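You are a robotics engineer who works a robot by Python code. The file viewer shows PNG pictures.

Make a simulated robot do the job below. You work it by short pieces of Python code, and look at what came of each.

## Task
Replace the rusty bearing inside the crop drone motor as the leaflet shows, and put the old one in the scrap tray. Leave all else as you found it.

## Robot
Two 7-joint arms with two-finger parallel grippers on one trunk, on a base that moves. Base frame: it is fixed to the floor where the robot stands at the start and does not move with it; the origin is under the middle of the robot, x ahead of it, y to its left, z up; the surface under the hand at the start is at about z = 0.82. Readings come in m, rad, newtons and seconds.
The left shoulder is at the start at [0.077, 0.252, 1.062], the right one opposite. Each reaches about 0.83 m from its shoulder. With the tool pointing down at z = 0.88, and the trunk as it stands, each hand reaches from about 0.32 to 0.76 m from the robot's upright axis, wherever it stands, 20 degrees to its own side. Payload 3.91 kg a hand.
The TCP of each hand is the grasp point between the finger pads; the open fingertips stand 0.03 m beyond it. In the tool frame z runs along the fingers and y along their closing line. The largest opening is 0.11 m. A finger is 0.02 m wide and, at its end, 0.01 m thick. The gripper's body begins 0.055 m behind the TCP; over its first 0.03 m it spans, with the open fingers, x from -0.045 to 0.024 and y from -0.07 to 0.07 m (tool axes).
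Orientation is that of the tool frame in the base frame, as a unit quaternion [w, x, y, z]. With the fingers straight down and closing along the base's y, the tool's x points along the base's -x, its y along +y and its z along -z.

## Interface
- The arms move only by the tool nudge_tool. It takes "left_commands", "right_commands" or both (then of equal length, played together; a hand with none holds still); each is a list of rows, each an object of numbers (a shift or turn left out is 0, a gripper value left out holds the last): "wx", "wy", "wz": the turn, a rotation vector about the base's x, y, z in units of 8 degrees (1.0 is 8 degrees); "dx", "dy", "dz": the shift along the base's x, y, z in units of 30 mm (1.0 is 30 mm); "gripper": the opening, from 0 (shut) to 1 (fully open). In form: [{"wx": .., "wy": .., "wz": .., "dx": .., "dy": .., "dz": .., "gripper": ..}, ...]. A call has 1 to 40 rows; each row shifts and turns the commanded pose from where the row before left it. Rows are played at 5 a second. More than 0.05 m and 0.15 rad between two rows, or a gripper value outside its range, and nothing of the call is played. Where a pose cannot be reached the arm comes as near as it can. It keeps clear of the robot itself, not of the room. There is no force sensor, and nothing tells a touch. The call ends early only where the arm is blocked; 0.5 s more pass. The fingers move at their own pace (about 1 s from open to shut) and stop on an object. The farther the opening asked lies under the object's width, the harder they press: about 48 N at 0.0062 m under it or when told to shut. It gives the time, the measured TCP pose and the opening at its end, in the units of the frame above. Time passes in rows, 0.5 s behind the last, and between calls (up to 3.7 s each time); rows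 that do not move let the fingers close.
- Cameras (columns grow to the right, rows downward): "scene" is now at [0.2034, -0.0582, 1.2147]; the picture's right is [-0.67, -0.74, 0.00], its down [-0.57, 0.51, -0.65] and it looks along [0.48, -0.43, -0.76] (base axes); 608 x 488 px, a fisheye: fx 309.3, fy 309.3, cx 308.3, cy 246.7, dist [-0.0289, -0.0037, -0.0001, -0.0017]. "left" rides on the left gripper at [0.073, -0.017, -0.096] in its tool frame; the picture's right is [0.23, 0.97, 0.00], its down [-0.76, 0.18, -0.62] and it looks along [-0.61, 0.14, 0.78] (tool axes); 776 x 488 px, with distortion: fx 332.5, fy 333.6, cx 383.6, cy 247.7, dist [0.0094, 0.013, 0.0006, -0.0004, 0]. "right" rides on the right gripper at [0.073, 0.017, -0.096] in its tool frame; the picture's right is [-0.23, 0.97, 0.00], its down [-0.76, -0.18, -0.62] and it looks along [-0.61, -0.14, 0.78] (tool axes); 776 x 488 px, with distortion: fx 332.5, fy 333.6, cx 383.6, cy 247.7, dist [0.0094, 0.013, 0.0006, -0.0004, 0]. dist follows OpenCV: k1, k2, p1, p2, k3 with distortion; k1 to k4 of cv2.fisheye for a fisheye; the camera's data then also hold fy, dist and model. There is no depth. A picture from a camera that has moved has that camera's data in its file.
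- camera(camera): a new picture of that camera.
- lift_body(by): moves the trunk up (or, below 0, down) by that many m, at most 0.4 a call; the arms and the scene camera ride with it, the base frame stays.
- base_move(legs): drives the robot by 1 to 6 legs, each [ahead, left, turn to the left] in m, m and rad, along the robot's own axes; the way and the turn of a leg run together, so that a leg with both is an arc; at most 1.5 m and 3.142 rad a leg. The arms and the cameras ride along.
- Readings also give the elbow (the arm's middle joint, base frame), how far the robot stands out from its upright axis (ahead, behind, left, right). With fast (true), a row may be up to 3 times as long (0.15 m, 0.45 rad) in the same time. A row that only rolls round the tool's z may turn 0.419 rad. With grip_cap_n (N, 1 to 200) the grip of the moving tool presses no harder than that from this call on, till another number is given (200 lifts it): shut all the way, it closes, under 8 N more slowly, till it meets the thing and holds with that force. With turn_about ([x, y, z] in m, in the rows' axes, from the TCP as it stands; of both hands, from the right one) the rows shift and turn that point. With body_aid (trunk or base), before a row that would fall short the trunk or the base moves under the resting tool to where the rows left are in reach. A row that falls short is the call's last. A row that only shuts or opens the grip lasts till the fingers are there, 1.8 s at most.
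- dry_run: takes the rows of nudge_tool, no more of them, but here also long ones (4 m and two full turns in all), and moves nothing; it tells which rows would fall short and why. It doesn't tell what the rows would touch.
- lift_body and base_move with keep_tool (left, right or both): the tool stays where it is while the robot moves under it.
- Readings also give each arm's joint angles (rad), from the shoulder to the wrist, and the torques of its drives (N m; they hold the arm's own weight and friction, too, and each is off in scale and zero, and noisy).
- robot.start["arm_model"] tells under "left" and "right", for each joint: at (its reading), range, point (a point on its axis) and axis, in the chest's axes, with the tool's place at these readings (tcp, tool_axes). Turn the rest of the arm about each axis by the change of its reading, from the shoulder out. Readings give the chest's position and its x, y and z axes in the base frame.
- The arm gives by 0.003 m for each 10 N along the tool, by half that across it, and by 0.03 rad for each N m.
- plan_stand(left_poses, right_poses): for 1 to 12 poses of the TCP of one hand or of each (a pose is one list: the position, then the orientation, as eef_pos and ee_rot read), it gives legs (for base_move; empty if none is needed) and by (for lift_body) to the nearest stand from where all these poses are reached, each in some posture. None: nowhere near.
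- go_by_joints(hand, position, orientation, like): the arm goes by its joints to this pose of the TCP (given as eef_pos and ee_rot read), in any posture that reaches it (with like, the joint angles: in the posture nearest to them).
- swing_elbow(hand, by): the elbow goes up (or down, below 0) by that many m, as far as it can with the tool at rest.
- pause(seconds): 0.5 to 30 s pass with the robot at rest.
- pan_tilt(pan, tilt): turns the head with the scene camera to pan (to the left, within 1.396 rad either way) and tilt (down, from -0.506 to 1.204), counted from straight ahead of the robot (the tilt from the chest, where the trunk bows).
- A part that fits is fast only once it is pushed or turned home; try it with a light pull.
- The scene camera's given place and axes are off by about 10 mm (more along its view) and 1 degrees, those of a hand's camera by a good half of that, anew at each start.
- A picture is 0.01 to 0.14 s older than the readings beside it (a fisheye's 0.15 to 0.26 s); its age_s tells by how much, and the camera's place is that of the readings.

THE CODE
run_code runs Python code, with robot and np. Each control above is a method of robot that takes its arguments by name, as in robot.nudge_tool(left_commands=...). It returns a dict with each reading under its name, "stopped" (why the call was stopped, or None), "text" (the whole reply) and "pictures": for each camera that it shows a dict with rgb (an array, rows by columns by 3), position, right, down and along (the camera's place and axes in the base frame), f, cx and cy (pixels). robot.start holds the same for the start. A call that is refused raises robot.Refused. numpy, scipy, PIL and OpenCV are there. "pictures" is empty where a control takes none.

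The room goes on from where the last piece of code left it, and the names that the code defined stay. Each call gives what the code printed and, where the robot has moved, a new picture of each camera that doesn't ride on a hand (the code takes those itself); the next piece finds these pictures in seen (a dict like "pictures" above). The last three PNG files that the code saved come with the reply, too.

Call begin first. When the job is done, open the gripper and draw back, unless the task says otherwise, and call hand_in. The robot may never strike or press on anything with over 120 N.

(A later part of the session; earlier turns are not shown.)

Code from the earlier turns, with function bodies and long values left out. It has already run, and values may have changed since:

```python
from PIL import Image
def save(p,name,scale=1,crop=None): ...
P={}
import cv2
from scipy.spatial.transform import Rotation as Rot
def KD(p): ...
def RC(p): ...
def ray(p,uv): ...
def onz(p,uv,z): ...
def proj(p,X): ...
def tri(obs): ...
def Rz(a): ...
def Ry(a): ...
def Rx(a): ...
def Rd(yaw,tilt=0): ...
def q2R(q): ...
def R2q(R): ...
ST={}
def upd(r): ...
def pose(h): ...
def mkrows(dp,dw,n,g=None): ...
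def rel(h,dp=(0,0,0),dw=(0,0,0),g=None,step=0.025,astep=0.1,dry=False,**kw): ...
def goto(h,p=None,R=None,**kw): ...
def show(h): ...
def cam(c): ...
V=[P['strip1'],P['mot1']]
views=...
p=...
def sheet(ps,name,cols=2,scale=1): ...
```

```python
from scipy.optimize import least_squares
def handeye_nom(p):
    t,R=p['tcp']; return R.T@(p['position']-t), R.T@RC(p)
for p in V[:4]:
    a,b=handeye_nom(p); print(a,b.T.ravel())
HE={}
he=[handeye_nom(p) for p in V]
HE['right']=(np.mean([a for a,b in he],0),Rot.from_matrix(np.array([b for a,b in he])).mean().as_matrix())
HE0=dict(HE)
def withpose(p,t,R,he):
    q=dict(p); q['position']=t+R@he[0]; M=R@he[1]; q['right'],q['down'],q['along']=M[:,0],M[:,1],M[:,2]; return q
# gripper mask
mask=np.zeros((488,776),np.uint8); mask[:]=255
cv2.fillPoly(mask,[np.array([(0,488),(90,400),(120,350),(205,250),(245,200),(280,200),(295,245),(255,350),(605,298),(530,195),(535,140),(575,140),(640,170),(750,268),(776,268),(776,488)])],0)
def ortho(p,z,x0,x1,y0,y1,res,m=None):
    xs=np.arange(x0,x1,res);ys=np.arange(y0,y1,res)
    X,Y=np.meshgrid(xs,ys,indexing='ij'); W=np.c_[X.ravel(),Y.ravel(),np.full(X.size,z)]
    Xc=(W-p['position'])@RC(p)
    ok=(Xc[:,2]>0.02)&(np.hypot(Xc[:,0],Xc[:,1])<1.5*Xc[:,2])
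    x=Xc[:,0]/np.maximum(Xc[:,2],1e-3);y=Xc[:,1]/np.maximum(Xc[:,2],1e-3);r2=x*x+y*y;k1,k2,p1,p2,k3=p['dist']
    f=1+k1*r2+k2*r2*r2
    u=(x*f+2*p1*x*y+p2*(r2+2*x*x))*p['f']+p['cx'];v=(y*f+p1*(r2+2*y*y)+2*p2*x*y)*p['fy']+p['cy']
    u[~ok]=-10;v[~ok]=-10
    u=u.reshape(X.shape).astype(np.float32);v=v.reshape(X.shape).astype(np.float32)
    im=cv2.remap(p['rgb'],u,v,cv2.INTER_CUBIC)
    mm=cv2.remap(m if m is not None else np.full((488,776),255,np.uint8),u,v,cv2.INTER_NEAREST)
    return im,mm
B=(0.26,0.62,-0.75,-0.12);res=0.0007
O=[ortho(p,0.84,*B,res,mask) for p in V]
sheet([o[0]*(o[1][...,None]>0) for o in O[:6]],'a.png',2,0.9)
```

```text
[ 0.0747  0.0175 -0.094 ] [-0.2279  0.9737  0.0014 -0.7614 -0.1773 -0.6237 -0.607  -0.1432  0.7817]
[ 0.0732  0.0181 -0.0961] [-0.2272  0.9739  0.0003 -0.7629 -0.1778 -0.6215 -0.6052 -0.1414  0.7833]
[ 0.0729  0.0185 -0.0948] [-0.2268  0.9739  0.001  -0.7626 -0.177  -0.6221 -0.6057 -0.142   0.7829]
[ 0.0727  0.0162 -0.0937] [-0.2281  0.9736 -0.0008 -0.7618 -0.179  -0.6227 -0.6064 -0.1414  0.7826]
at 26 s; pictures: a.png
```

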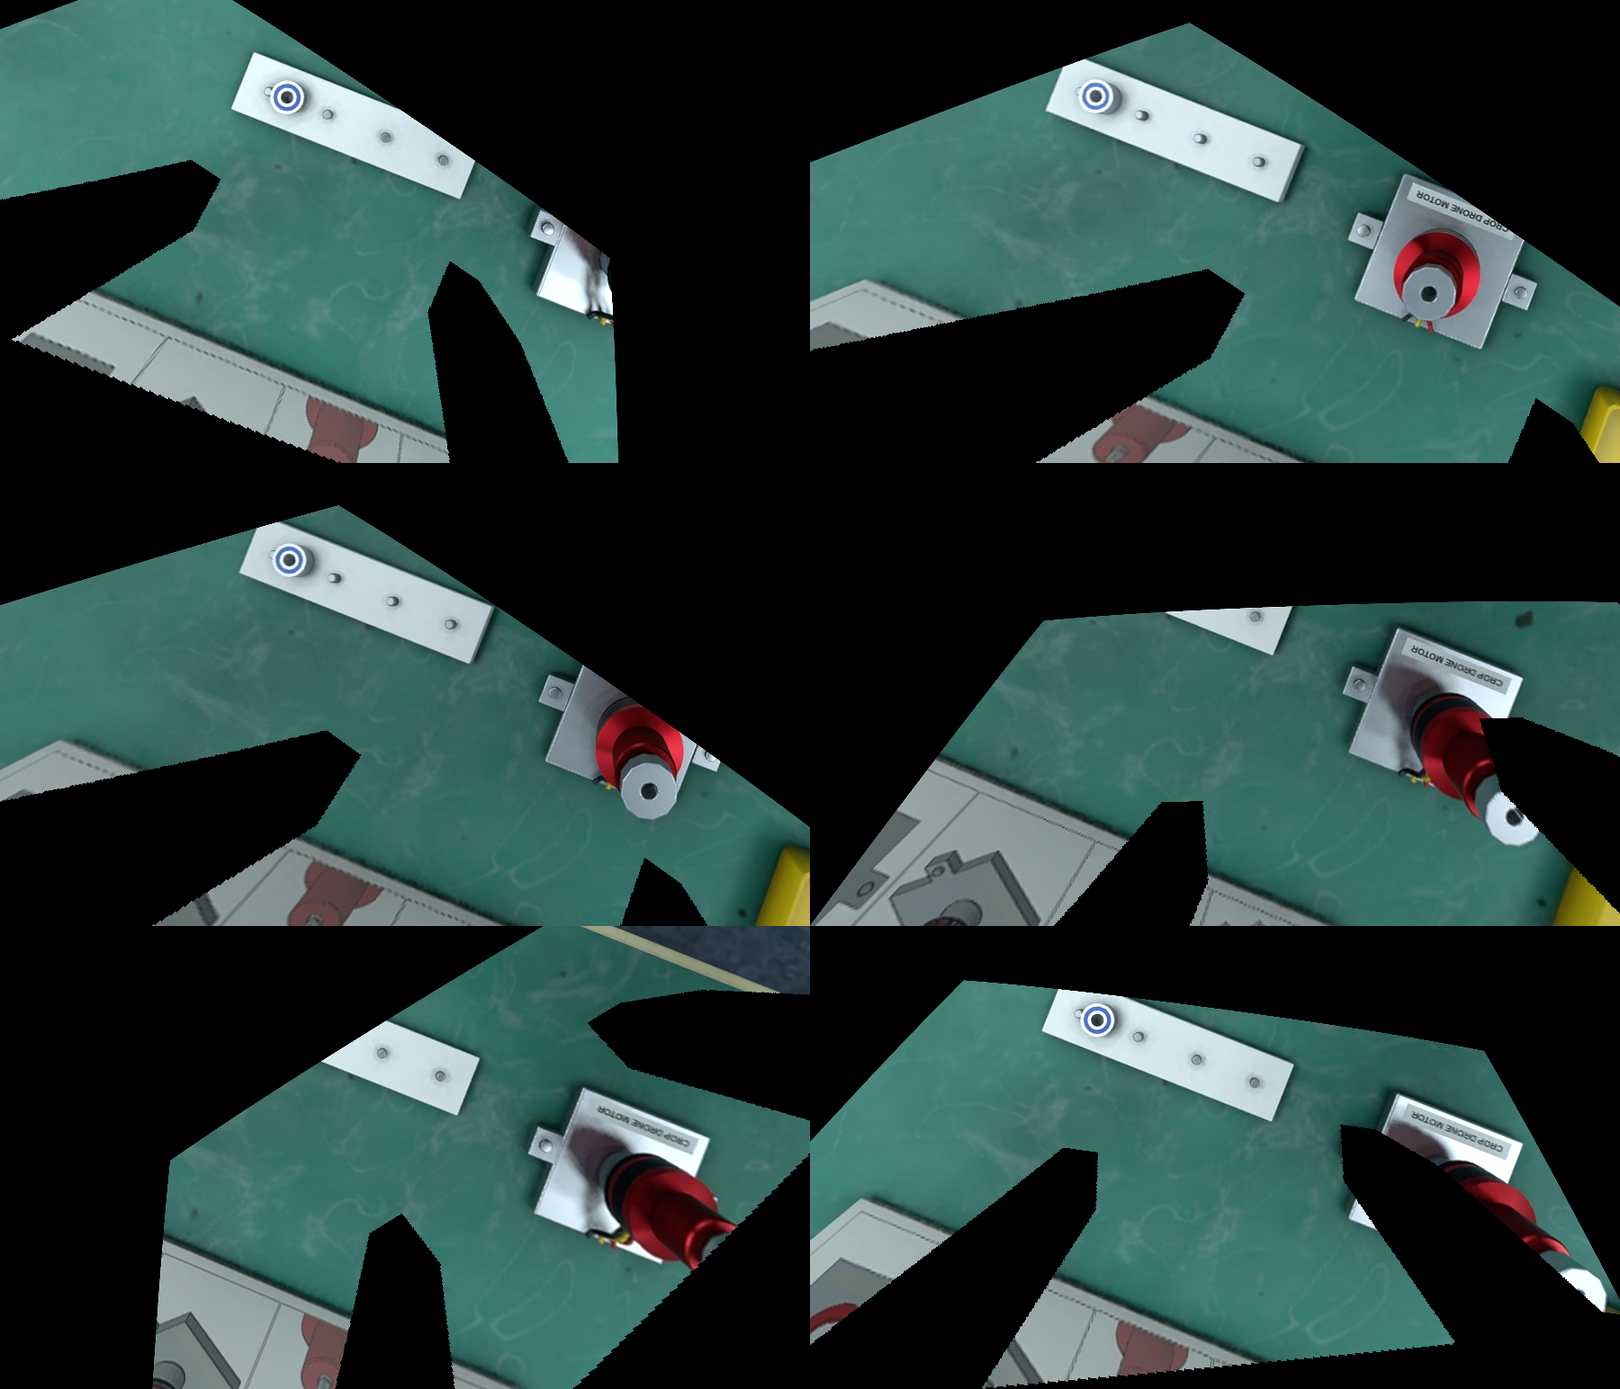

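```python
r=robot.camera(camera='right'); print(r.keys(), r['text'])
for i in range(3):
    upd(robot.pause(seconds=0.5)); p=cam('right'); a,b=handeye_nom(p); print(ST['time'],p['tcp'][0],p['position'],a,b.T.ravel())
for h in ['left','right']:
    p=dict(P[h]); p['tcp']=(np.array(robot.start[h+'_eef_pos']),q2R(robot.start[h+'_ee_rot'])); a,b=handeye_nom(p); print(a,b.T.ravel())
```

```text
dict_keys(['stopped', 'text', 'taken', 'pictures']) taken
26.5 [ 0.42   -0.3801  1.0004] [ 0.3939 -0.3024  1.0879] [ 0.0719  0.0162 -0.0945] [-0.2281  0.9737  0.0008 -0.7623 -0.1781 -0.6222 -0.6056 -0.1425  0.7829]
27.0 [ 0.42   -0.3802  1.0004] [ 0.3939 -0.3025  1.0879] [ 0.0719  0.0162 -0.0945] [-0.2281  0.9737  0.0007 -0.7623 -0.1782 -0.6222 -0.6056 -0.1424  0.7829]
27.6 [ 0.42   -0.3801  1.0004] [ 0.3939 -0.3024  1.0879] [ 0.0719  0.0162 -0.0945] [-0.2281  0.9737  0.0007 -0.7623 -0.1782 -0.6222 -0.6056 -0.1424  0.7829]
[ 0.0722 -0.0161 -0.0947] [ 0.2266  0.9741 -0.0024 -0.7627  0.176  -0.6224 -0.6057  0.1427  0.7828]
[ 0.0725  0.0177 -0.0951] [-0.2266  0.974   0.0014 -0.7624 -0.1766 -0.6225 -0.606  -0.1422  0.7826]
at 28 s; pictures: scene
```

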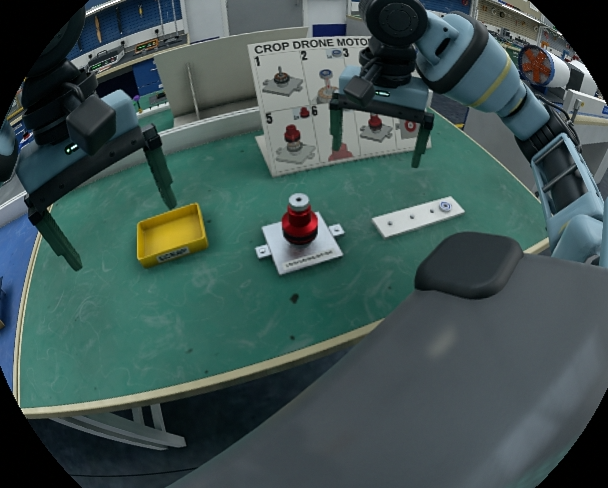

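```python
def tablemask(im,mm):
    f=cv2.GaussianBlur(im,(0,0),1.0).astype(float)
    g=(f[...,1]>f[...,0]*1.15+3)&(f[...,1]>f[...,2]*0.98)&(f[...,1]>25)&(mm>0)
    g=cv2.morphologyEx(g.astype(np.uint8),cv2.MORPH_CLOSE,np.ones((9,9),np.uint8))&(mm>0)
    return cv2.erode(g.astype(np.uint8),np.ones((15,15),np.uint8))
def hp(im,m):
    g=np.log(im[...,0].astype(np.float32)+im[...,1]*0.5+20); m=m.astype(np.float32)
    lo=cv2.GaussianBlur(g*m,(0,0),7)/(cv2.GaussianBlur(m,(0,0),7)+1e-4)
    return (cv2.GaussianBlur((g-lo)*m,(0,0),1.0)).astype(np.float32)
def tracks(V,B,res,z,hw=22,sr=14,stepg=28,thr=0.7,masks=None):
    O=[ortho(p,z,*B,res,mask if masks is None else masks[i]) for i,p in enumerate(V)]
    M=[tablemask(*o) for o in O]; H=[hp(o[0],m) for o,m in zip(O,M)]
    T=[]
    n0,n1=M[0].shape
    for i in range(hw+sr,n0-hw-sr,stepg):
        for j in range(hw+sr,n1-hw-sr,stepg):
            X=np.array([B[0]+i*res,B[2]+j*res,z])
            vs=[k for k in range(len(V)) if M[k][i-hw:i+hw+1,j-hw:j+hw+1].mean()>0.97]
            if len(vs)<2: continue
            vs.sort(key=lambda k:np.linalg.norm(V[k]['position']-X))
            t=H[vs[0]][i-hw:i+hw+1,j-hw:j+hw+1]
            obs=[(vs[0],proj(V[vs[0]],X))]
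            for k in vs[1:]:
                c=cv2.matchTemplate(H[k][i-hw-sr:i+hw+sr+1,j-hw-sr:j+hw+sr+1],t,cv2.TM_CCOEFF_NORMED)
                a,b=np.unravel_index(c.argmax(),c.shape)
                if c[a,b]<thr or min(a,b)==0 or max(a,b)==2*sr: continue
                da=0.5*(c[a-1,b]-c[a+1,b])/(c[a-1,b]-2*c[a,b]+c[a+1,b]);db=0.5*(c[a,b-1]-c[a,b+1])/(c[a,b-1]-2*c[a,b]+c[a,b+1])
                obs.append((k,proj(V[k],X+np.array([a+da-sr,b+db-sr,0])*res)))
            if len(obs)>1: T.append(obs)
    return T
B=(0.24,0.66,-0.80,-0.10)
T=tracks(V,B,res,0.84); print(len(T),np.bincount([k for t in T for k,_ in t]))
def corr(p,x):
    q=dict(p); M=RC(p); q['position']=p['position']+M@x[:3]; M=M@Rot.from_rotvec(x[3:6]).as_matrix()
    q['right'],q['down'],q['along']=M[:,0],M[:,1],M[:,2]; return q
def prep(V,T):
    vi=np.array([k for t in T for k,_ in t]); ti=np.array([i for i,t in enumerate(T) for _ in t]); uv=np.array([u for t in T for _,u in t])
    K,D=KD(V[0]); n=cv2.undistortPoints(uv.reshape(-1,1,2),K,D).reshape(-1,2)
    return vi,ti,np.c_[n,np.ones(len(n))]
def planeres(Vc,vi,ti,n,z):
    Rs=np.array([RC(p) for p in Vc]);Os=np.array([p['position'] for p in Vc])
    d=np.einsum('nij,nj->ni',Rs[vi],n);o=Os[vi]; s=(z-o[:,2])/d[:,2];X=o+d*s[:,None]
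    w=1/s**2
    m=np.stack([np.bincount(ti,X[:,a]*w)/np.bincount(ti,w) for a in range(3)],1)
    Xc=np.einsum('nji,nj->ni',Rs[vi],m[ti]-o)
    return ((Xc[:,:2]/Xc[:,2:]-n[:,:2])*333).ravel()
vi,ti,nn=prep(V,T)
def f1(x): return planeres([corr(p,x) for p in V],vi,ti,nn,x[6])
s1=least_squares(f1,np.r_[np.zeros(6),0.84],loss='soft_l1',f_scale=0.5,x_scale=0.01); print(s1.x,np.median(abs(s1.fun)),np.std(s1.fun))
Vt=[withpose(p,*p['tcp'],HE['right']) for p in V]
def f2(x): return planeres([corr(p,x) for p in Vt],vi,ti,nn,x[6])
s2=least_squares(f2,np.r_[np.zeros(6),0.84],loss='soft_l1',f_scale=0.5,x_scale=0.01); print(s2.x,np.median(abs(s2.fun)),np.std(s2.fun))
def f3(x): 
    e=x[7:].reshape(-1,6)
    return np.r_[planeres([corr(corr(p,x),e[i]) for i,p in enumerate(V)],vi,ti,nn,x[6]),(e/np.array([.0005]*3+[.001]*3)*0.4).ravel()]
s3=least_squares(f3,np.r_[s1.x,np.zeros(6*len(V))],loss='soft_l1',f_scale=0.5,x_scale=0.01); print(s3.x[:7],np.median(abs(s3.fun)),np.std(s3.fun)); print(s3.x[7:].reshape(-1,6))
```

```text
219 [92 85 61 70 33 71 62 68 54 98]
[-0.0085  0.0004  0.0039  0.0004  0.0063 -0.0034  0.8215] 0.3490091215687885 0.49592218518595527
[-0.0091 -0.0005  0.0067  0.0024  0.0079 -0.0016  0.8179] 0.3362085692120582 0.6092892659550659
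[-0.0085  0.0024  0.0028  0.0028  0.0065 -0.0035  0.823 ] 0.05987242334294185 0.11179293922470367
[[ 0.0002  0.0007  0.0002  0.0005  0.0007  0.0008]
 [ 0.0003 -0.0002  0.0002  0.0001 -0.0004 -0.0001]
 [-0.0009  0.0005  0.0001 -0.0001 -0.0001 -0.0001]
 [ 0.0007  0.0004 -0.0006 -0.0003  0.0003 -0.0006]
 [-0.0003 -0.0002  0.0001  0.0004  0.0006 -0.001 ]
 [-0.0005 -0.0006  0.0001  0.0006 -0.0008  0.0008]
 [ 0.0002 -0.0004 -0.0002 -0.0005 -0.0006  0.0025]
 [ 0.0005 -0.0002  0.0005 -0.0004  0.     -0.0002]
 [-0.0001  0.     -0.0001  0.     -0.0001 -0.0005]
 [-0.0004  0.0001 -0.0005 -0.0003  0.0003 -0.0004]]
at 28 s; pictures: none, as the robot has not moved
```

```python
from scipy.ndimage import map_coordinates
ZT=0.822
Vc=[corr(corr(p,s3.x),s3.x[7:].reshape(-1,6)[i]) for i,p in enumerate(V)]
T=tracks(Vc,B,res,s3.x[6],sr=5,stepg=20); print(len(T))
vi,ti,nn=prep(V,T)
HEn=(np.array([0.073,0.017,-0.0955]),HE['right'][1])
def f4(x):
    e=x[7:].reshape(-1,6)
    return np.r_[planeres([corr(corr(p,x),e[i]) for i,p in enumerate(V)],vi,ti,nn,x[6])*4,(e/np.array([.0005]*3+[.001]*3)).ravel(),x[:3]/0.006,x[3:6]/0.01]
s4=least_squares(f4,s3.x,loss='soft_l1',f_scale=1.5,x_scale=0.01); print(s4.x[:7],np.median(abs(s4.fun))/4)
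print('sd',np.sqrt(np.diag(np.linalg.inv(s4.jac.T@s4.jac)))[:7]); print(HE['right'][0], HE['right'][0]+HE['right'][1]@s4.x[:3])
Vc=[corr(corr(p,s4.x),s4.x[7:].reshape(-1,6)[i]) for i,p in enumerate(V)]
ZT=s4.x[6]; XC={'right':s4.x[:6]}
def zoom(p,c,r=40,s=8,pts=None,cols=None):
    c=np.round(c).astype(int)
    im=Image.fromarray(p['rgb']).crop((c[0]-r,c[1]-r,c[0]+r,c[1]+r)).resize((2*r*s,2*r*s),Image.BICUBIC)
    a=np.array(im)
    if pts is not None:
        for k,pp in enumerate(pts):
            for u in np.atleast_2d(pp):
                q=(u-c+r+0.5)*s-0.5; cv2.circle(a,(int(round(q[0])),int(round(q[1]))),1,[(255,0,255),(255,255,0),(0,255,255),(255,128,0),(0,255,0)][k%5],-1)
    return a
print(tri([(Vc[1],(404,115)),(Vc[2],(521.5,85.5)),(Vc[3],(532,210.5))]))
print(tri([(Vc[0],(266,83)),(Vc[6],(347.5,123)),(Vc[7],(326,166)),(Vc[8],(336,186)),(Vc[5],(221,45))]))
print(tri([(Vc[0],(319.5,72.5)),(Vc[6],(407,109.5)),(Vc[7],(364,127)),(Vc[8],(346,141)),(Vc[5],(282.5,63))]))
print(tri([(Vc[0],(231,134.5)),(Vc[6],(298,174)),(Vc[7],(322,222)),(Vc[8],(361,225))]))
```

```text
517
[-0.0087  0.0024  0.0028  0.0028  0.007  -0.0028  0.8232] 0.03591801305297016
sd [0.0003 0.0017 0.0018 0.0005 0.0015 0.0017 0.0025]
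[ 0.0732  0.0171 -0.0952] [ 0.0716  0.0078 -0.0945]
(array([ 0.4627, -0.2661,  0.9235]), [array([0.1, 0.3]), array([-0.3, -0.4]), array([0.1, 0.1])])
(array([ 0.3348, -0.5349,  0.8391]), [array([-0.3,  0.4]), array([ 0. , -0.3]), array([ 0.1, -0. ]), array([-0.3, -0.1]), array([0.2, 0.3])])
(array([ 0.3486, -0.5046,  0.834 ]), [array([-0.3, -0.2]), array([0.2, 0.1]), array([-0.1, -0.4]), array([ 0. , -0.2]), array([-0.4,  0.4])])
(array([ 0.3444, -0.5822,  0.8319]), [array([-0.4,  0. ]), array([0.4, 0.2]), array([-0.1,  0.3]), array([-0.2, -0.4])])
at 28 s; pictures: none, as the robot has not moved
```

```python
def circ(c,r,n=72,a0=0,a1=360):
    a=np.radians(np.linspace(a0,a1,n,endpoint=(a1-a0)<360)); return np.c_[c[0]+r*np.cos(a),c[1]+r*np.sin(a),np.full(n,c[2])]
bc=np.array([0.3348,-0.5349,0.8391])
ims=[zoom(Vc[k],proj(Vc[k],bc),45,6,[proj(Vc[k],circ(bc,0.011,24)),proj(Vc[k],circ(bc,0.004,12)),proj(Vc[k],circ(bc-[0,0,.007],0.011,24))]) for k in (0,1,2,6,7,8)]
sheet(ims,'a.png',3)
nc=np.array([0.4627,-0.2661,0.9235])
ims=[zoom(Vc[k],proj(Vc[k],nc-[0,0,0.025]),75,4,[proj(Vc[k],circ(nc,0.015,24)),proj(Vc[k],circ(nc,0.004,12)),proj(Vc[k],circ(nc-[0,0,.01],0.015,24))]) for k in (1,2,3,4)]
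sheet(ims,'b.png',2)
```

```text
at 28 s; pictures: a.png, b.png
```

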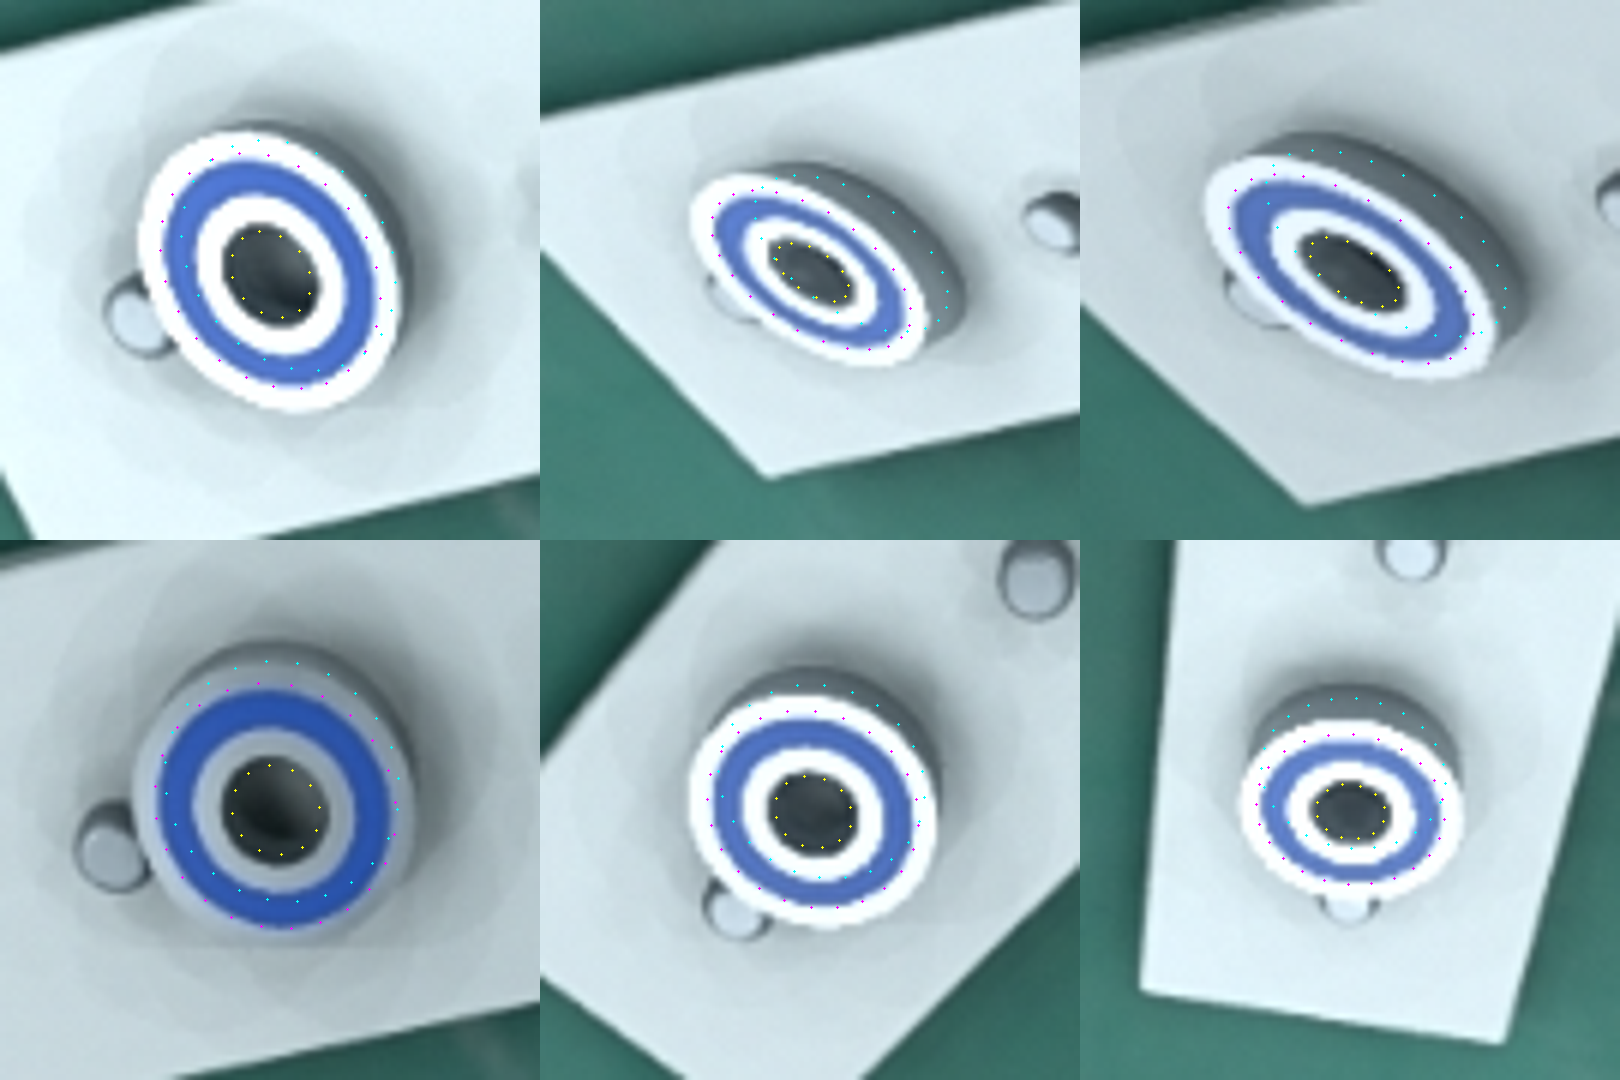

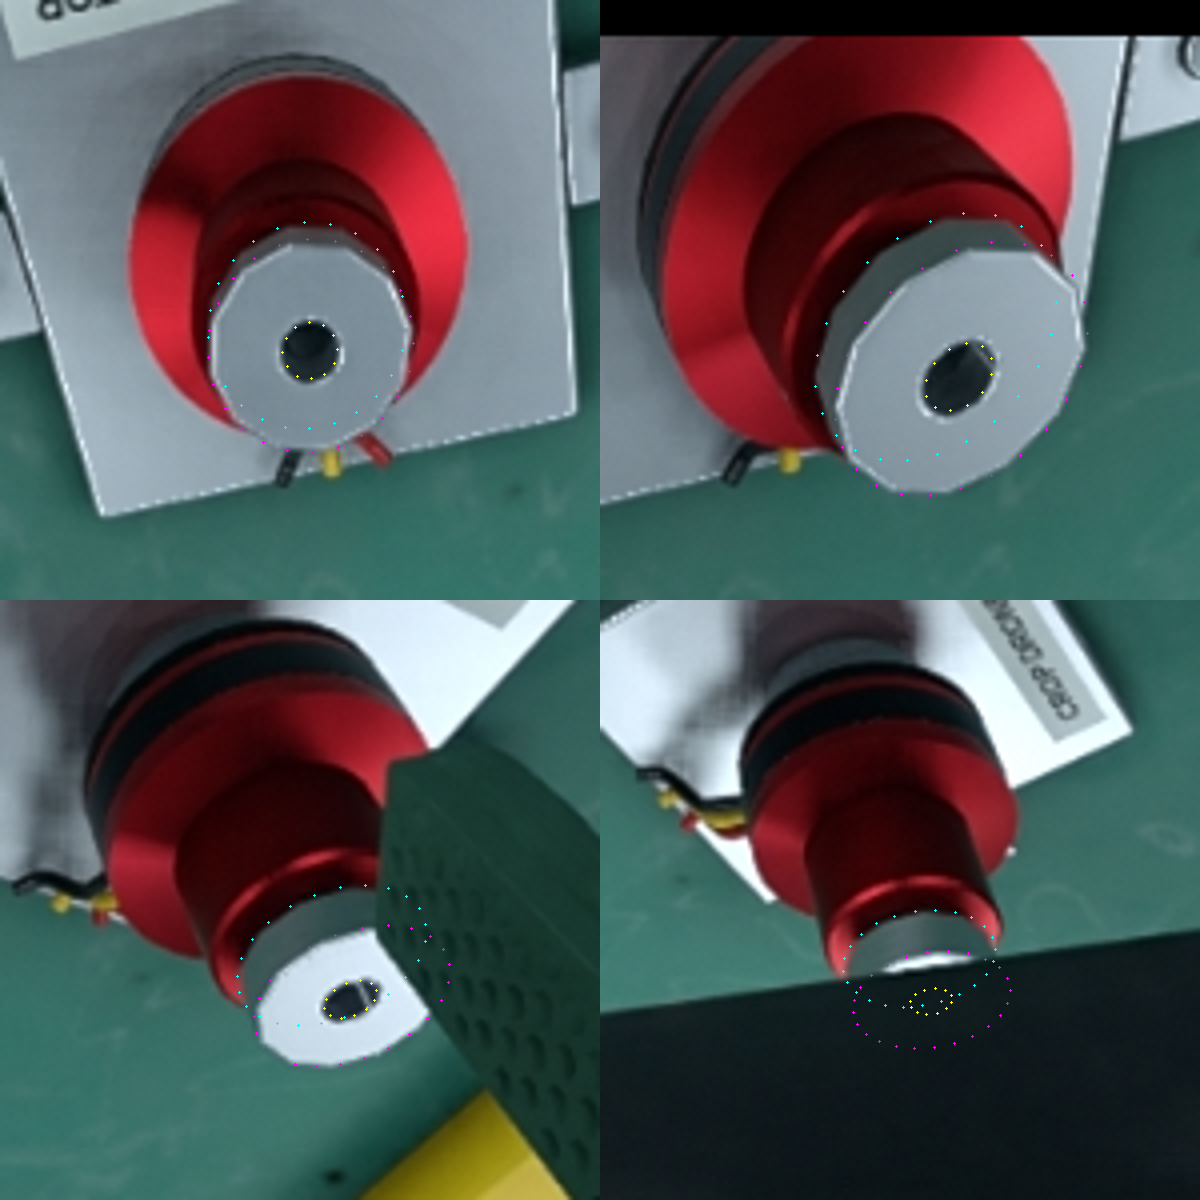

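```python
def tcp_for_cam(h,c,R):
    return np.array(c)-R@np.array([0.073,0.017 if h=='right' else -0.017,-0.096])
RL=Rd(-70,40); cl=nc+np.array([-0.24*np.cos(np.radians(-70)),-0.24*np.sin(np.radians(-70)),0.012])
pl=tcp_for_cam('left',cl,RL); print(cl,pl)
goto('left',pl,RL,dry=True)
```

```text
[ 0.3806 -0.0406  0.9355] [ 0.4368 -0.1453  0.9089]
every row is in reach
at 28 s; pictures: scene
```

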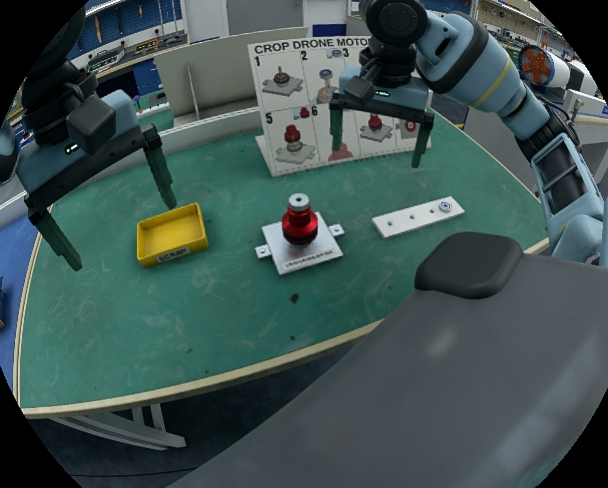

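```python
goto('left',[0.45,-0.10,1.0],Rd(-70,20)); pL0=cam('left')
goto('left',pl,RL); upd(robot.pause(seconds=0.5)); show('left'); print(ST['chest position'])
pL=cam('left'); 
Image.fromarray(pL['rgb']).rotate(180).resize((1552,976),Image.LANCZOS).save('a.png'); save(pL0,'b.png')
```

```text
left t 32.7 p [ 0.4371 -0.1469  0.9079] z [ 0.2225 -0.6056 -0.7641] yaw -70.0 w 0.11 q [1.955, 0.155, -1.405, 1.887, 1.1, -1.136, 0.525] tau [16.48, -1.02, 7.82, 1.77, -0.37, 0.28, 0.09]
[0.061, 0.0004, 1.0685]
at 33 s; pictures: scene, a.png, b.png
```

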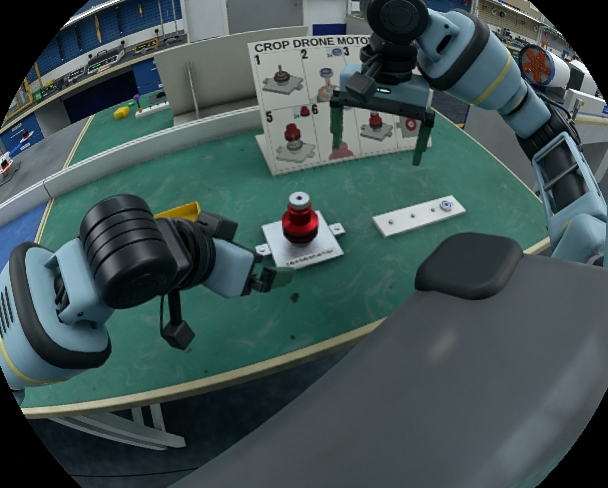

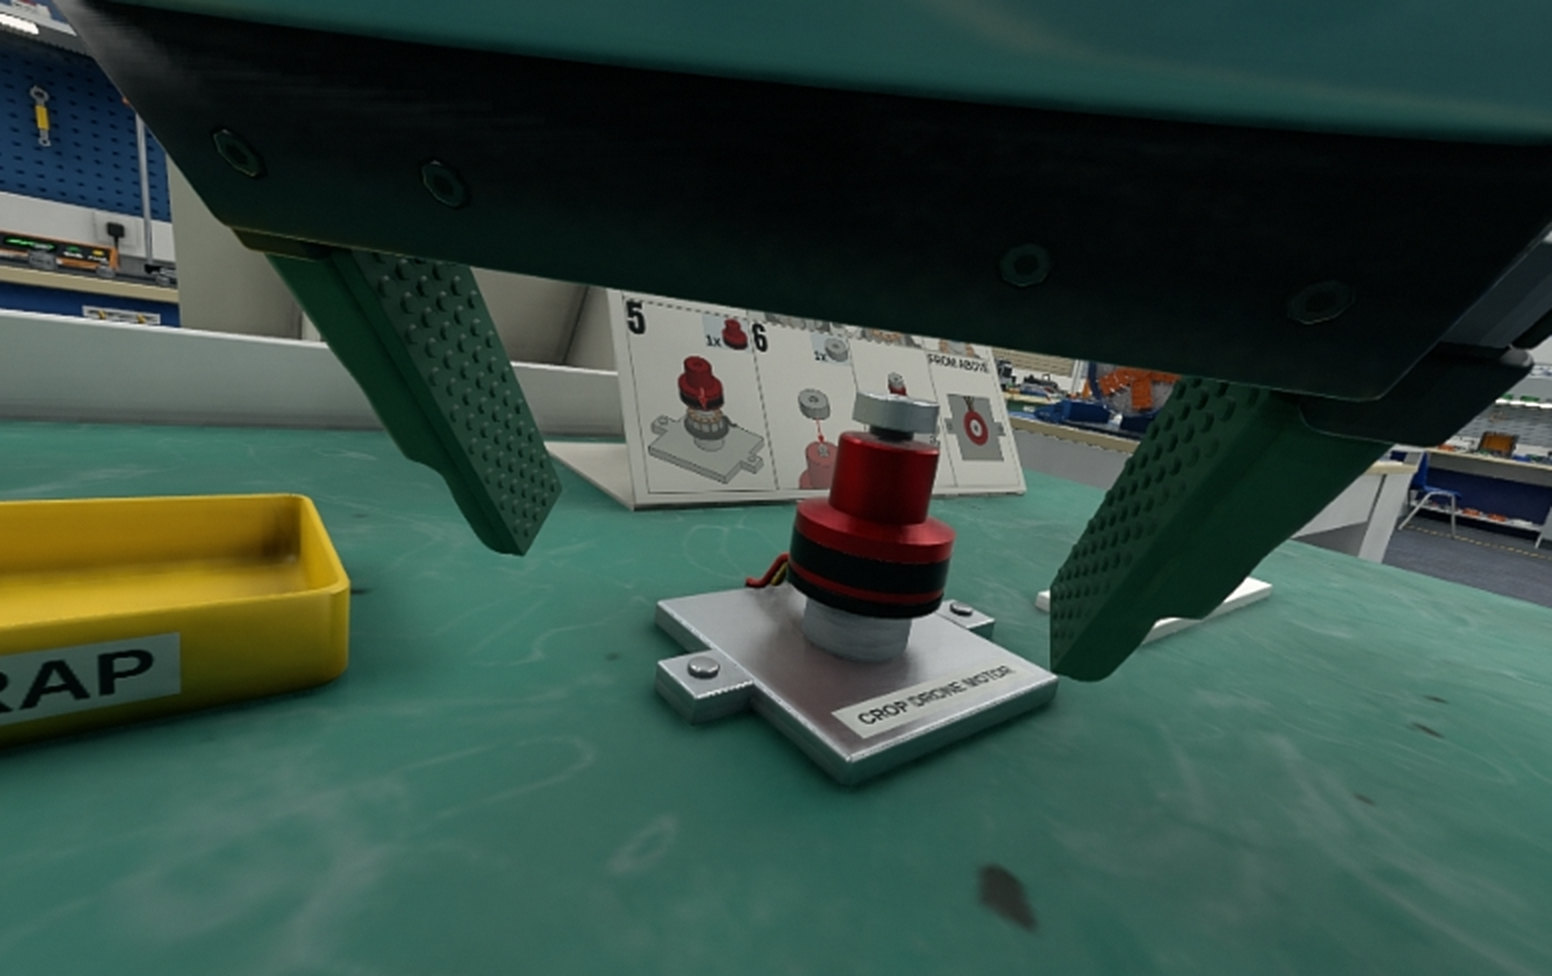

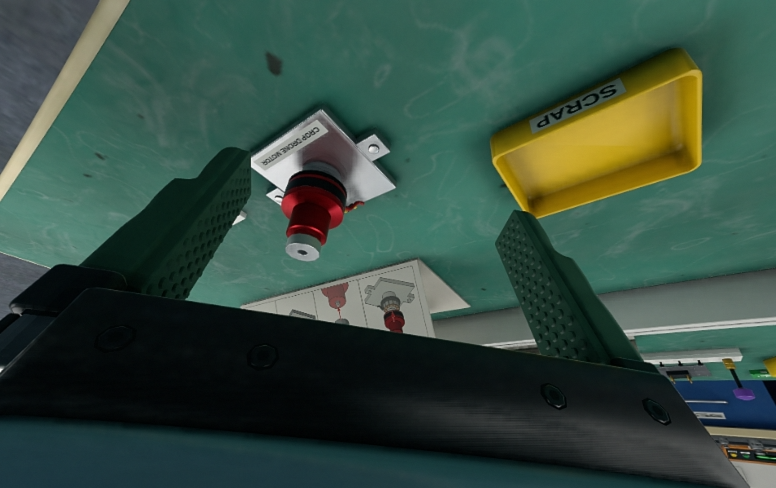

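```python
MB=(0.22,0.72,-0.80,0.06); MR=0.0006
maskL=np.ascontiguousarray(mask[:,::-1]); maskL=cv2.erode(maskL,np.ones((21,21),np.uint8))
FULL=np.full((488,776),255,np.uint8)
def tmask(im,mm):
    f=cv2.GaussianBlur(im,(0,0),1.0).astype(float)
    g=(f[...,1]>f[...,0]*1.15+3)&(f[...,1]>f[...,2]*0.98)&(f[...,1]>45)&(mm>0)
    g=cv2.morphologyEx(g.astype(np.uint8),cv2.MORPH_CLOSE,np.ones((9,9),np.uint8))&(mm>0)
    return cv2.erode(g.astype(np.uint8),np.ones((15,15),np.uint8))
xs=np.arange(MB[0],MB[1],MR);ys=np.arange(MB[2],MB[3],MR);GX,GY=np.meshgrid(xs,ys,indexing='ij')
MS=np.zeros(GX.shape,np.float32);MW=np.zeros(GX.shape,np.float32)
def addmap(p,m):
    global MS,MW,MAP
    im,mm=ortho(p,ZT,*MB,MR,m); t=tmask(im,mm); h=hp(im,t)
    o=p['position']; d2=(GX-o[0])**2+(GY-o[1])**2+(o[2]-ZT)**2
    w=((o[2]-ZT)/d2)**4*cv2.GaussianBlur(cv2.erode(t,np.ones((5,5),np.uint8)).astype(np.float32),(0,0),2)*t
    MS+=(w*h).astype(np.float32);MW+=w.astype(np.float32);MAP=MS/(MW+1e-6)
for p in Vc: addmap(p,mask)
def gmask(h,w):
    # mask of the gripper for opening w
    m=np.full((488,776),255,np.uint8)
    cv2.fillPoly(m,[np.array([(0,488),(90,400),(120,350),(255,345),(605,295),(750,265),(776,265),(776,488)])],0)
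    q=withpose(V[0],np.zeros(3),np.eye(3),HE['right']); q=corr(q,XC['right'])
    for sg in(-1,1):
        pts=[[x,sg*(w/2+y),z] for x in(-0.013,0.013) for (y,z) in((-0.003,0.034),(0.013,0.034),(0.02,0.0),(0.026,-0.045),(-0.003,-0.045))]
        cv2.fillConvexPoly(m,cv2.convexHull(proj(q,np.array(pts)).astype(np.int32)),0)
    if h=='left': m=cv2.erode(np.ascontiguousarray(m[:,::-1]),np.ones((31,31),np.uint8))
    return m
def localize(p,m,srs=(16,4),hw=20,thr=0.55,verbose=True,sp=0.002,sa=0.005):
    q=p; q0=p
    x=np.zeros(6)
    for sr in srs:
        o=q['position']; 
        i0=max(0,int((o[0]-0.33-MB[0])/MR));i1=min(len(xs),int((o[0]+0.33-MB[0])/MR));j0=max(0,int((o[1]-0.33-MB[2])/MR));j1=min(len(ys),int((o[1]+0.33-MB[2])/MR))
        im,mm=ortho(q,ZT,xs[i0],xs[i1-1]+MR/2,ys[j0],ys[j1-1]+MR/2,MR,m); t=tmask(im,mm); h=hp(im,t)
        A=MAP[i0:i1,j0:j1];Wt=MW[i0:i1,j0:j1]>1e-3
        X=[];U=[]
        for i in range(hw+sr,h.shape[0]-hw-sr,20):
            for j in range(hw+sr,h.shape[1]-hw-sr,20):
                if not t[i,j] or t[i-hw:i+hw+1,j-hw:j+hw+1].mean()<0.97 or Wt[i-hw:i+hw+1,j-hw:j+hw+1].mean()<0.97: continue
                c=cv2.matchTemplate(A[i-hw-sr:i+hw+sr+1,j-hw-sr:j+hw+sr+1],h[i-hw:i+hw+1,j-hw:j+hw+1],cv2.TM_CCOEFF_NORMED)
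                a,b=np.unravel_index(c.argmax(),c.shape)
                if c[a,b]<thr or min(a,b)==0 or max(a,b)==2*sr: continue
                da=0.5*(c[a-1,b]-c[a+1,b])/(c[a-1,b]-2*c[a,b]+c[a+1,b]);db=0.5*(c[a,b-1]-c[a,b+1])/(c[a,b-1]-2*c[a,b]+c[a,b+1])
                w0=np.array([xs[i0+i],ys[j0+j],ZT]); U.append(w0); X.append(w0+np.array([a+da-sr,b+db-sr,0])*MR)
        if len(X)<6:
            print('localize: few matches',len(X)); q=dict(q); q['nloc']=len(X); return q
        X=np.array(X);U=proj(q,np.array(U))
        def f(x): return np.r_[((proj(corr(q0,x),X)-U)/0.15).ravel(),x[:3]/sp,x[3:]/sa]
        s=least_squares(f,x,loss='soft_l1',x_scale=0.01); s=least_squares(f,s.x,loss='cauchy',f_scale=2,x_scale=0.01); x=s.x; q=corr(q0,x)
    sd=np.sqrt(np.diag(np.linalg.inv(s.jac.T@s.jac)))
    q['nloc']=len(X); q['xloc']=x
    if verbose: print('loc n',len(X),'med px',round(np.median(abs(s.fun[:-6]))*0.15,2),'d mm',np.round((q['position']-p['position'])*1000,2),'rot mrad',np.round(x[3:]*1000,1),'sd',np.round(sd*1000,2))
    return q
for k in (0,3,6): localize(corr(V[k],XC['right']),gmask('right',0.11))
qL0=localize(pL0,gmask('left',0.11),srs=(30,8,4),sp=0.008,sa=0.015)
XC['left']=qL0['xloc']; addmap(qL0,gmask('left',0.11))
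qL=localize(corr(pL,XC['left']),gmask('left',0.11),srs=(20,8,4),sp=0.003,sa=0.008)
Image.fromarray(np.clip(128+MAP*1500,0,255).astype(np.uint8)).save('b.png')
def vview(p,c,half=0.05,res=0.0001,halfz=None):
    # picture warped on to an upright plane through c that faces the camera
    d=np.array(c)-p['position']; d[2]=0; d/=np.linalg.norm(d); rt=np.array([d[1],-d[0],0])
    halfz=halfz or half
    a=np.arange(-half,half,res);b=np.arange(halfz,-halfz,-res);A,Bz=np.meshgrid(a,b)
    W=np.array(c)+A.reshape(-1,1)*rt+Bz.reshape(-1,1)*np.array([0,0,1.])
    Xc=(W-p['position'])@RC(p);x=Xc[:,0]/Xc[:,2];y=Xc[:,1]/Xc[:,2];r2=x*x+y*y;k1,k2,p1,p2,k3=p['dist'];f=1+k1*r2+k2*r2*r2
    u=(x*f+2*p1*x*y+p2*(r2+2*x*x))*p['f']+p['cx'];v=(y*f+p1*(r2+2*y*y)+2*p2*x*y)*p['fy']+p['cy']
    im=cv2.remap(p['rgb'],u.reshape(A.shape).astype(np.float32),v.reshape(A.shape).astype(np.float32),cv2.INTER_CUBIC)
    im=np.ascontiguousarray((255*(im/255.)**0.75).astype(np.uint8))
    for z in np.arange(np.ceil((c[2]-halfz)*200)/200,c[2]+halfz,0.005):
        r=int(round((c[2]+halfz-z)/res)); cv2.line(im,(0,r),(25,r),(255,255,0),1); cv2.putText(im,'%d'%round(z*1000),(28,r+4),0,0.4,(255,255,0),1)
        cv2.circle(im,(int(half/res),r),1,(255,0,255),-1)
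    for s in np.arange(-np.floor(half*200)/200,half,0.005):
        cc=int(round((s+half)/res)); cv2.line(im,(cc,0),(cc,14),(255,255,0),1); cv2.putText(im,'%d'%round(s*1000),(cc-8,28),0,0.4,(255,255,0),1)
    return im
Image.fromarray(vview(qL,[nc[0],nc[1],0.885],0.045,0.0001,0.055)).save('a.png'); print(qL['position'])
```

```text
loc n 351 med px 0.04 d mm [ 0.94 -0.29  0.34] rot mrad [1.6 0.7 1.3] sd [0.03 0.06 0.02 0.21 0.1  0.06]
loc n 429 med px 0.03 d mm [-0.28  0.67  0.78] rot mrad [-0.6  0.1 -1.2] sd [0.04 0.05 0.02 0.15 0.08 0.05]
loc n 290 med px 0.03 d mm [-0.46  0.59 -0.22] rot mrad [-1.5 -0.1  3. ] sd [0.03 0.05 0.01 0.18 0.1  0.06]
loc n 167 med px 0.06 d mm [ 0.93 -1.89  2.09] rot mrad [-3.1  1.2 -7.5] sd [0.11 0.1  0.04 0.28 0.27 0.25]
loc n 140 med px 0.07 d mm [ 0.44 -2.06 -0.28] rot mrad [-0.3 -1.1 -0.1] sd [0.04 0.04 0.02 0.17 0.15 0.11]
[ 0.3819 -0.0426  0.9374]
at 33 s; pictures: b.png, a.png
```

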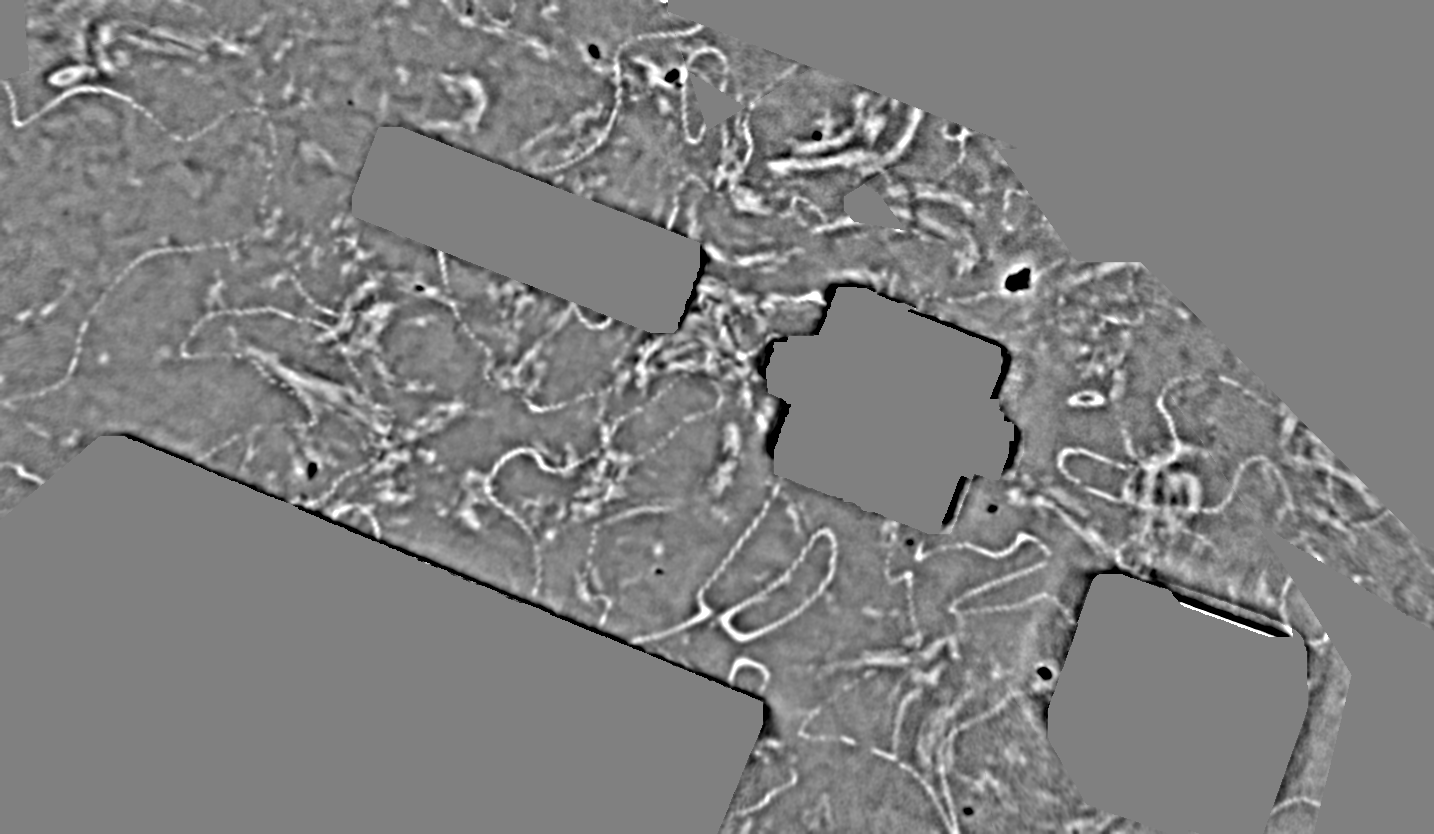

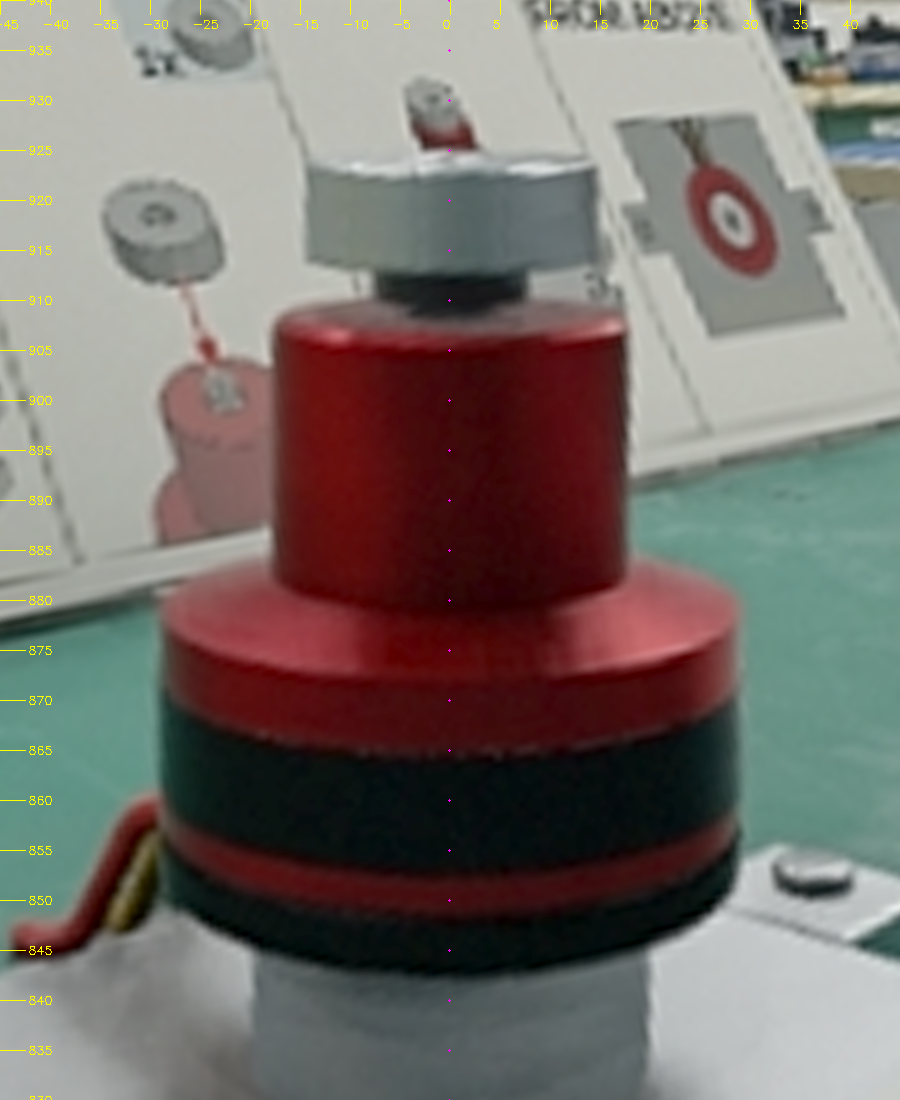

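```python
HET=(HE['right'][0]+HE['right'][1]@XC['right'][:3], HE['right'][1]@Rot.from_rotvec(XC['right'][3:]).as_matrix())
def toolof(q):
    R=RC(q)@HET[1].T; return q['position']-R@HET[0],R
def look(h='right',verbose=False,**kw):
    p=cam(h); q=localize(corr(p,XC[h]),gmask(h,ST[h+'_width']),srs=(8,3),verbose=verbose,**kw); q['w']=ST[h+'_width']
    if h=='right': q['tool']=toolof(q)
    return q
def yawof(R): return np.degrees(np.arctan2(-R[0,1],R[1,1]))
def ptool(q):
    t,R=q['tool']; print('tool',np.round(t*1000,2),'z',np.round(R[:2,2]*1000,1),'yaw',round(yawof(R),2),'tip',np.round((t+0.03*R[:,2])*1000,2),'n',q['nloc'],'| read',np.round(pose('right')[0]*1000,1),'w',ST['right_width'])
goto('right',[0.44,-0.32,1.0],Rd(-21,0))
goto('right',[nc[0],nc[1],0.975],Rd(-21,0),g=0.45); upd(robot.pause(seconds=0.6)); show('right'); print(ST['chest position'])
q=look(verbose=True); ptool(q); qL=look('left',True)
def fingerpts(t,R,w):
    return np.array([t+R@np.array([x,sg*(w/2+y),z]) for sg in(-1,1) for x in(-0.01,0.01) for y in(0,0.01) for z in(0.03,0.02,0.01)])
fp=fingerpts(*q['tool'],q['w'])
Image.fromarray(zoom(q,(400,180),130,4,[proj(q,fp),proj(q,circ(nc,0.0148,24))])).save('a.png')
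Image.fromarray(zoom(qL,proj(qL,nc+[0,0,0.015]),65,8,[proj(qL,fp)])[::-1,::-1]).save('b.png')
```

```text
right t 36.3 p [ 0.464  -0.2651  0.9751] z [ 0.  0. -1.] yaw -20.87 w 0.0498 q [2.129, 0.955, -1.29, 1.988, 1.695, -1.834, 1.415] tau [14.16, 0.18, 7.04, -0.02, 0.04, 0.13, 0.01]
[0.0589, -0.0005, 1.0846]
loc n 217 med px 0.06 d mm [-0.18 -0.    0.61] rot mrad [1.5 1.3 1.1] sd [0.06 0.07 0.03 0.23 0.17 0.09]
tool [ 463.69 -266.08  976.04] z [-1.2 -1.4] yaw -20.99 tip [ 463.65 -266.13  946.04] n 217 | read [ 464.  -265.1  975.1] w 0.0498
loc n 134 med px 0.08 d mm [ 0.51 -2.01 -0.24] rot mrad [-0.2 -1.4 -0.2] sd [0.05 0.04 0.02 0.18 0.18 0.12]
at 36 s; pictures: scene, a.png, b.png
```

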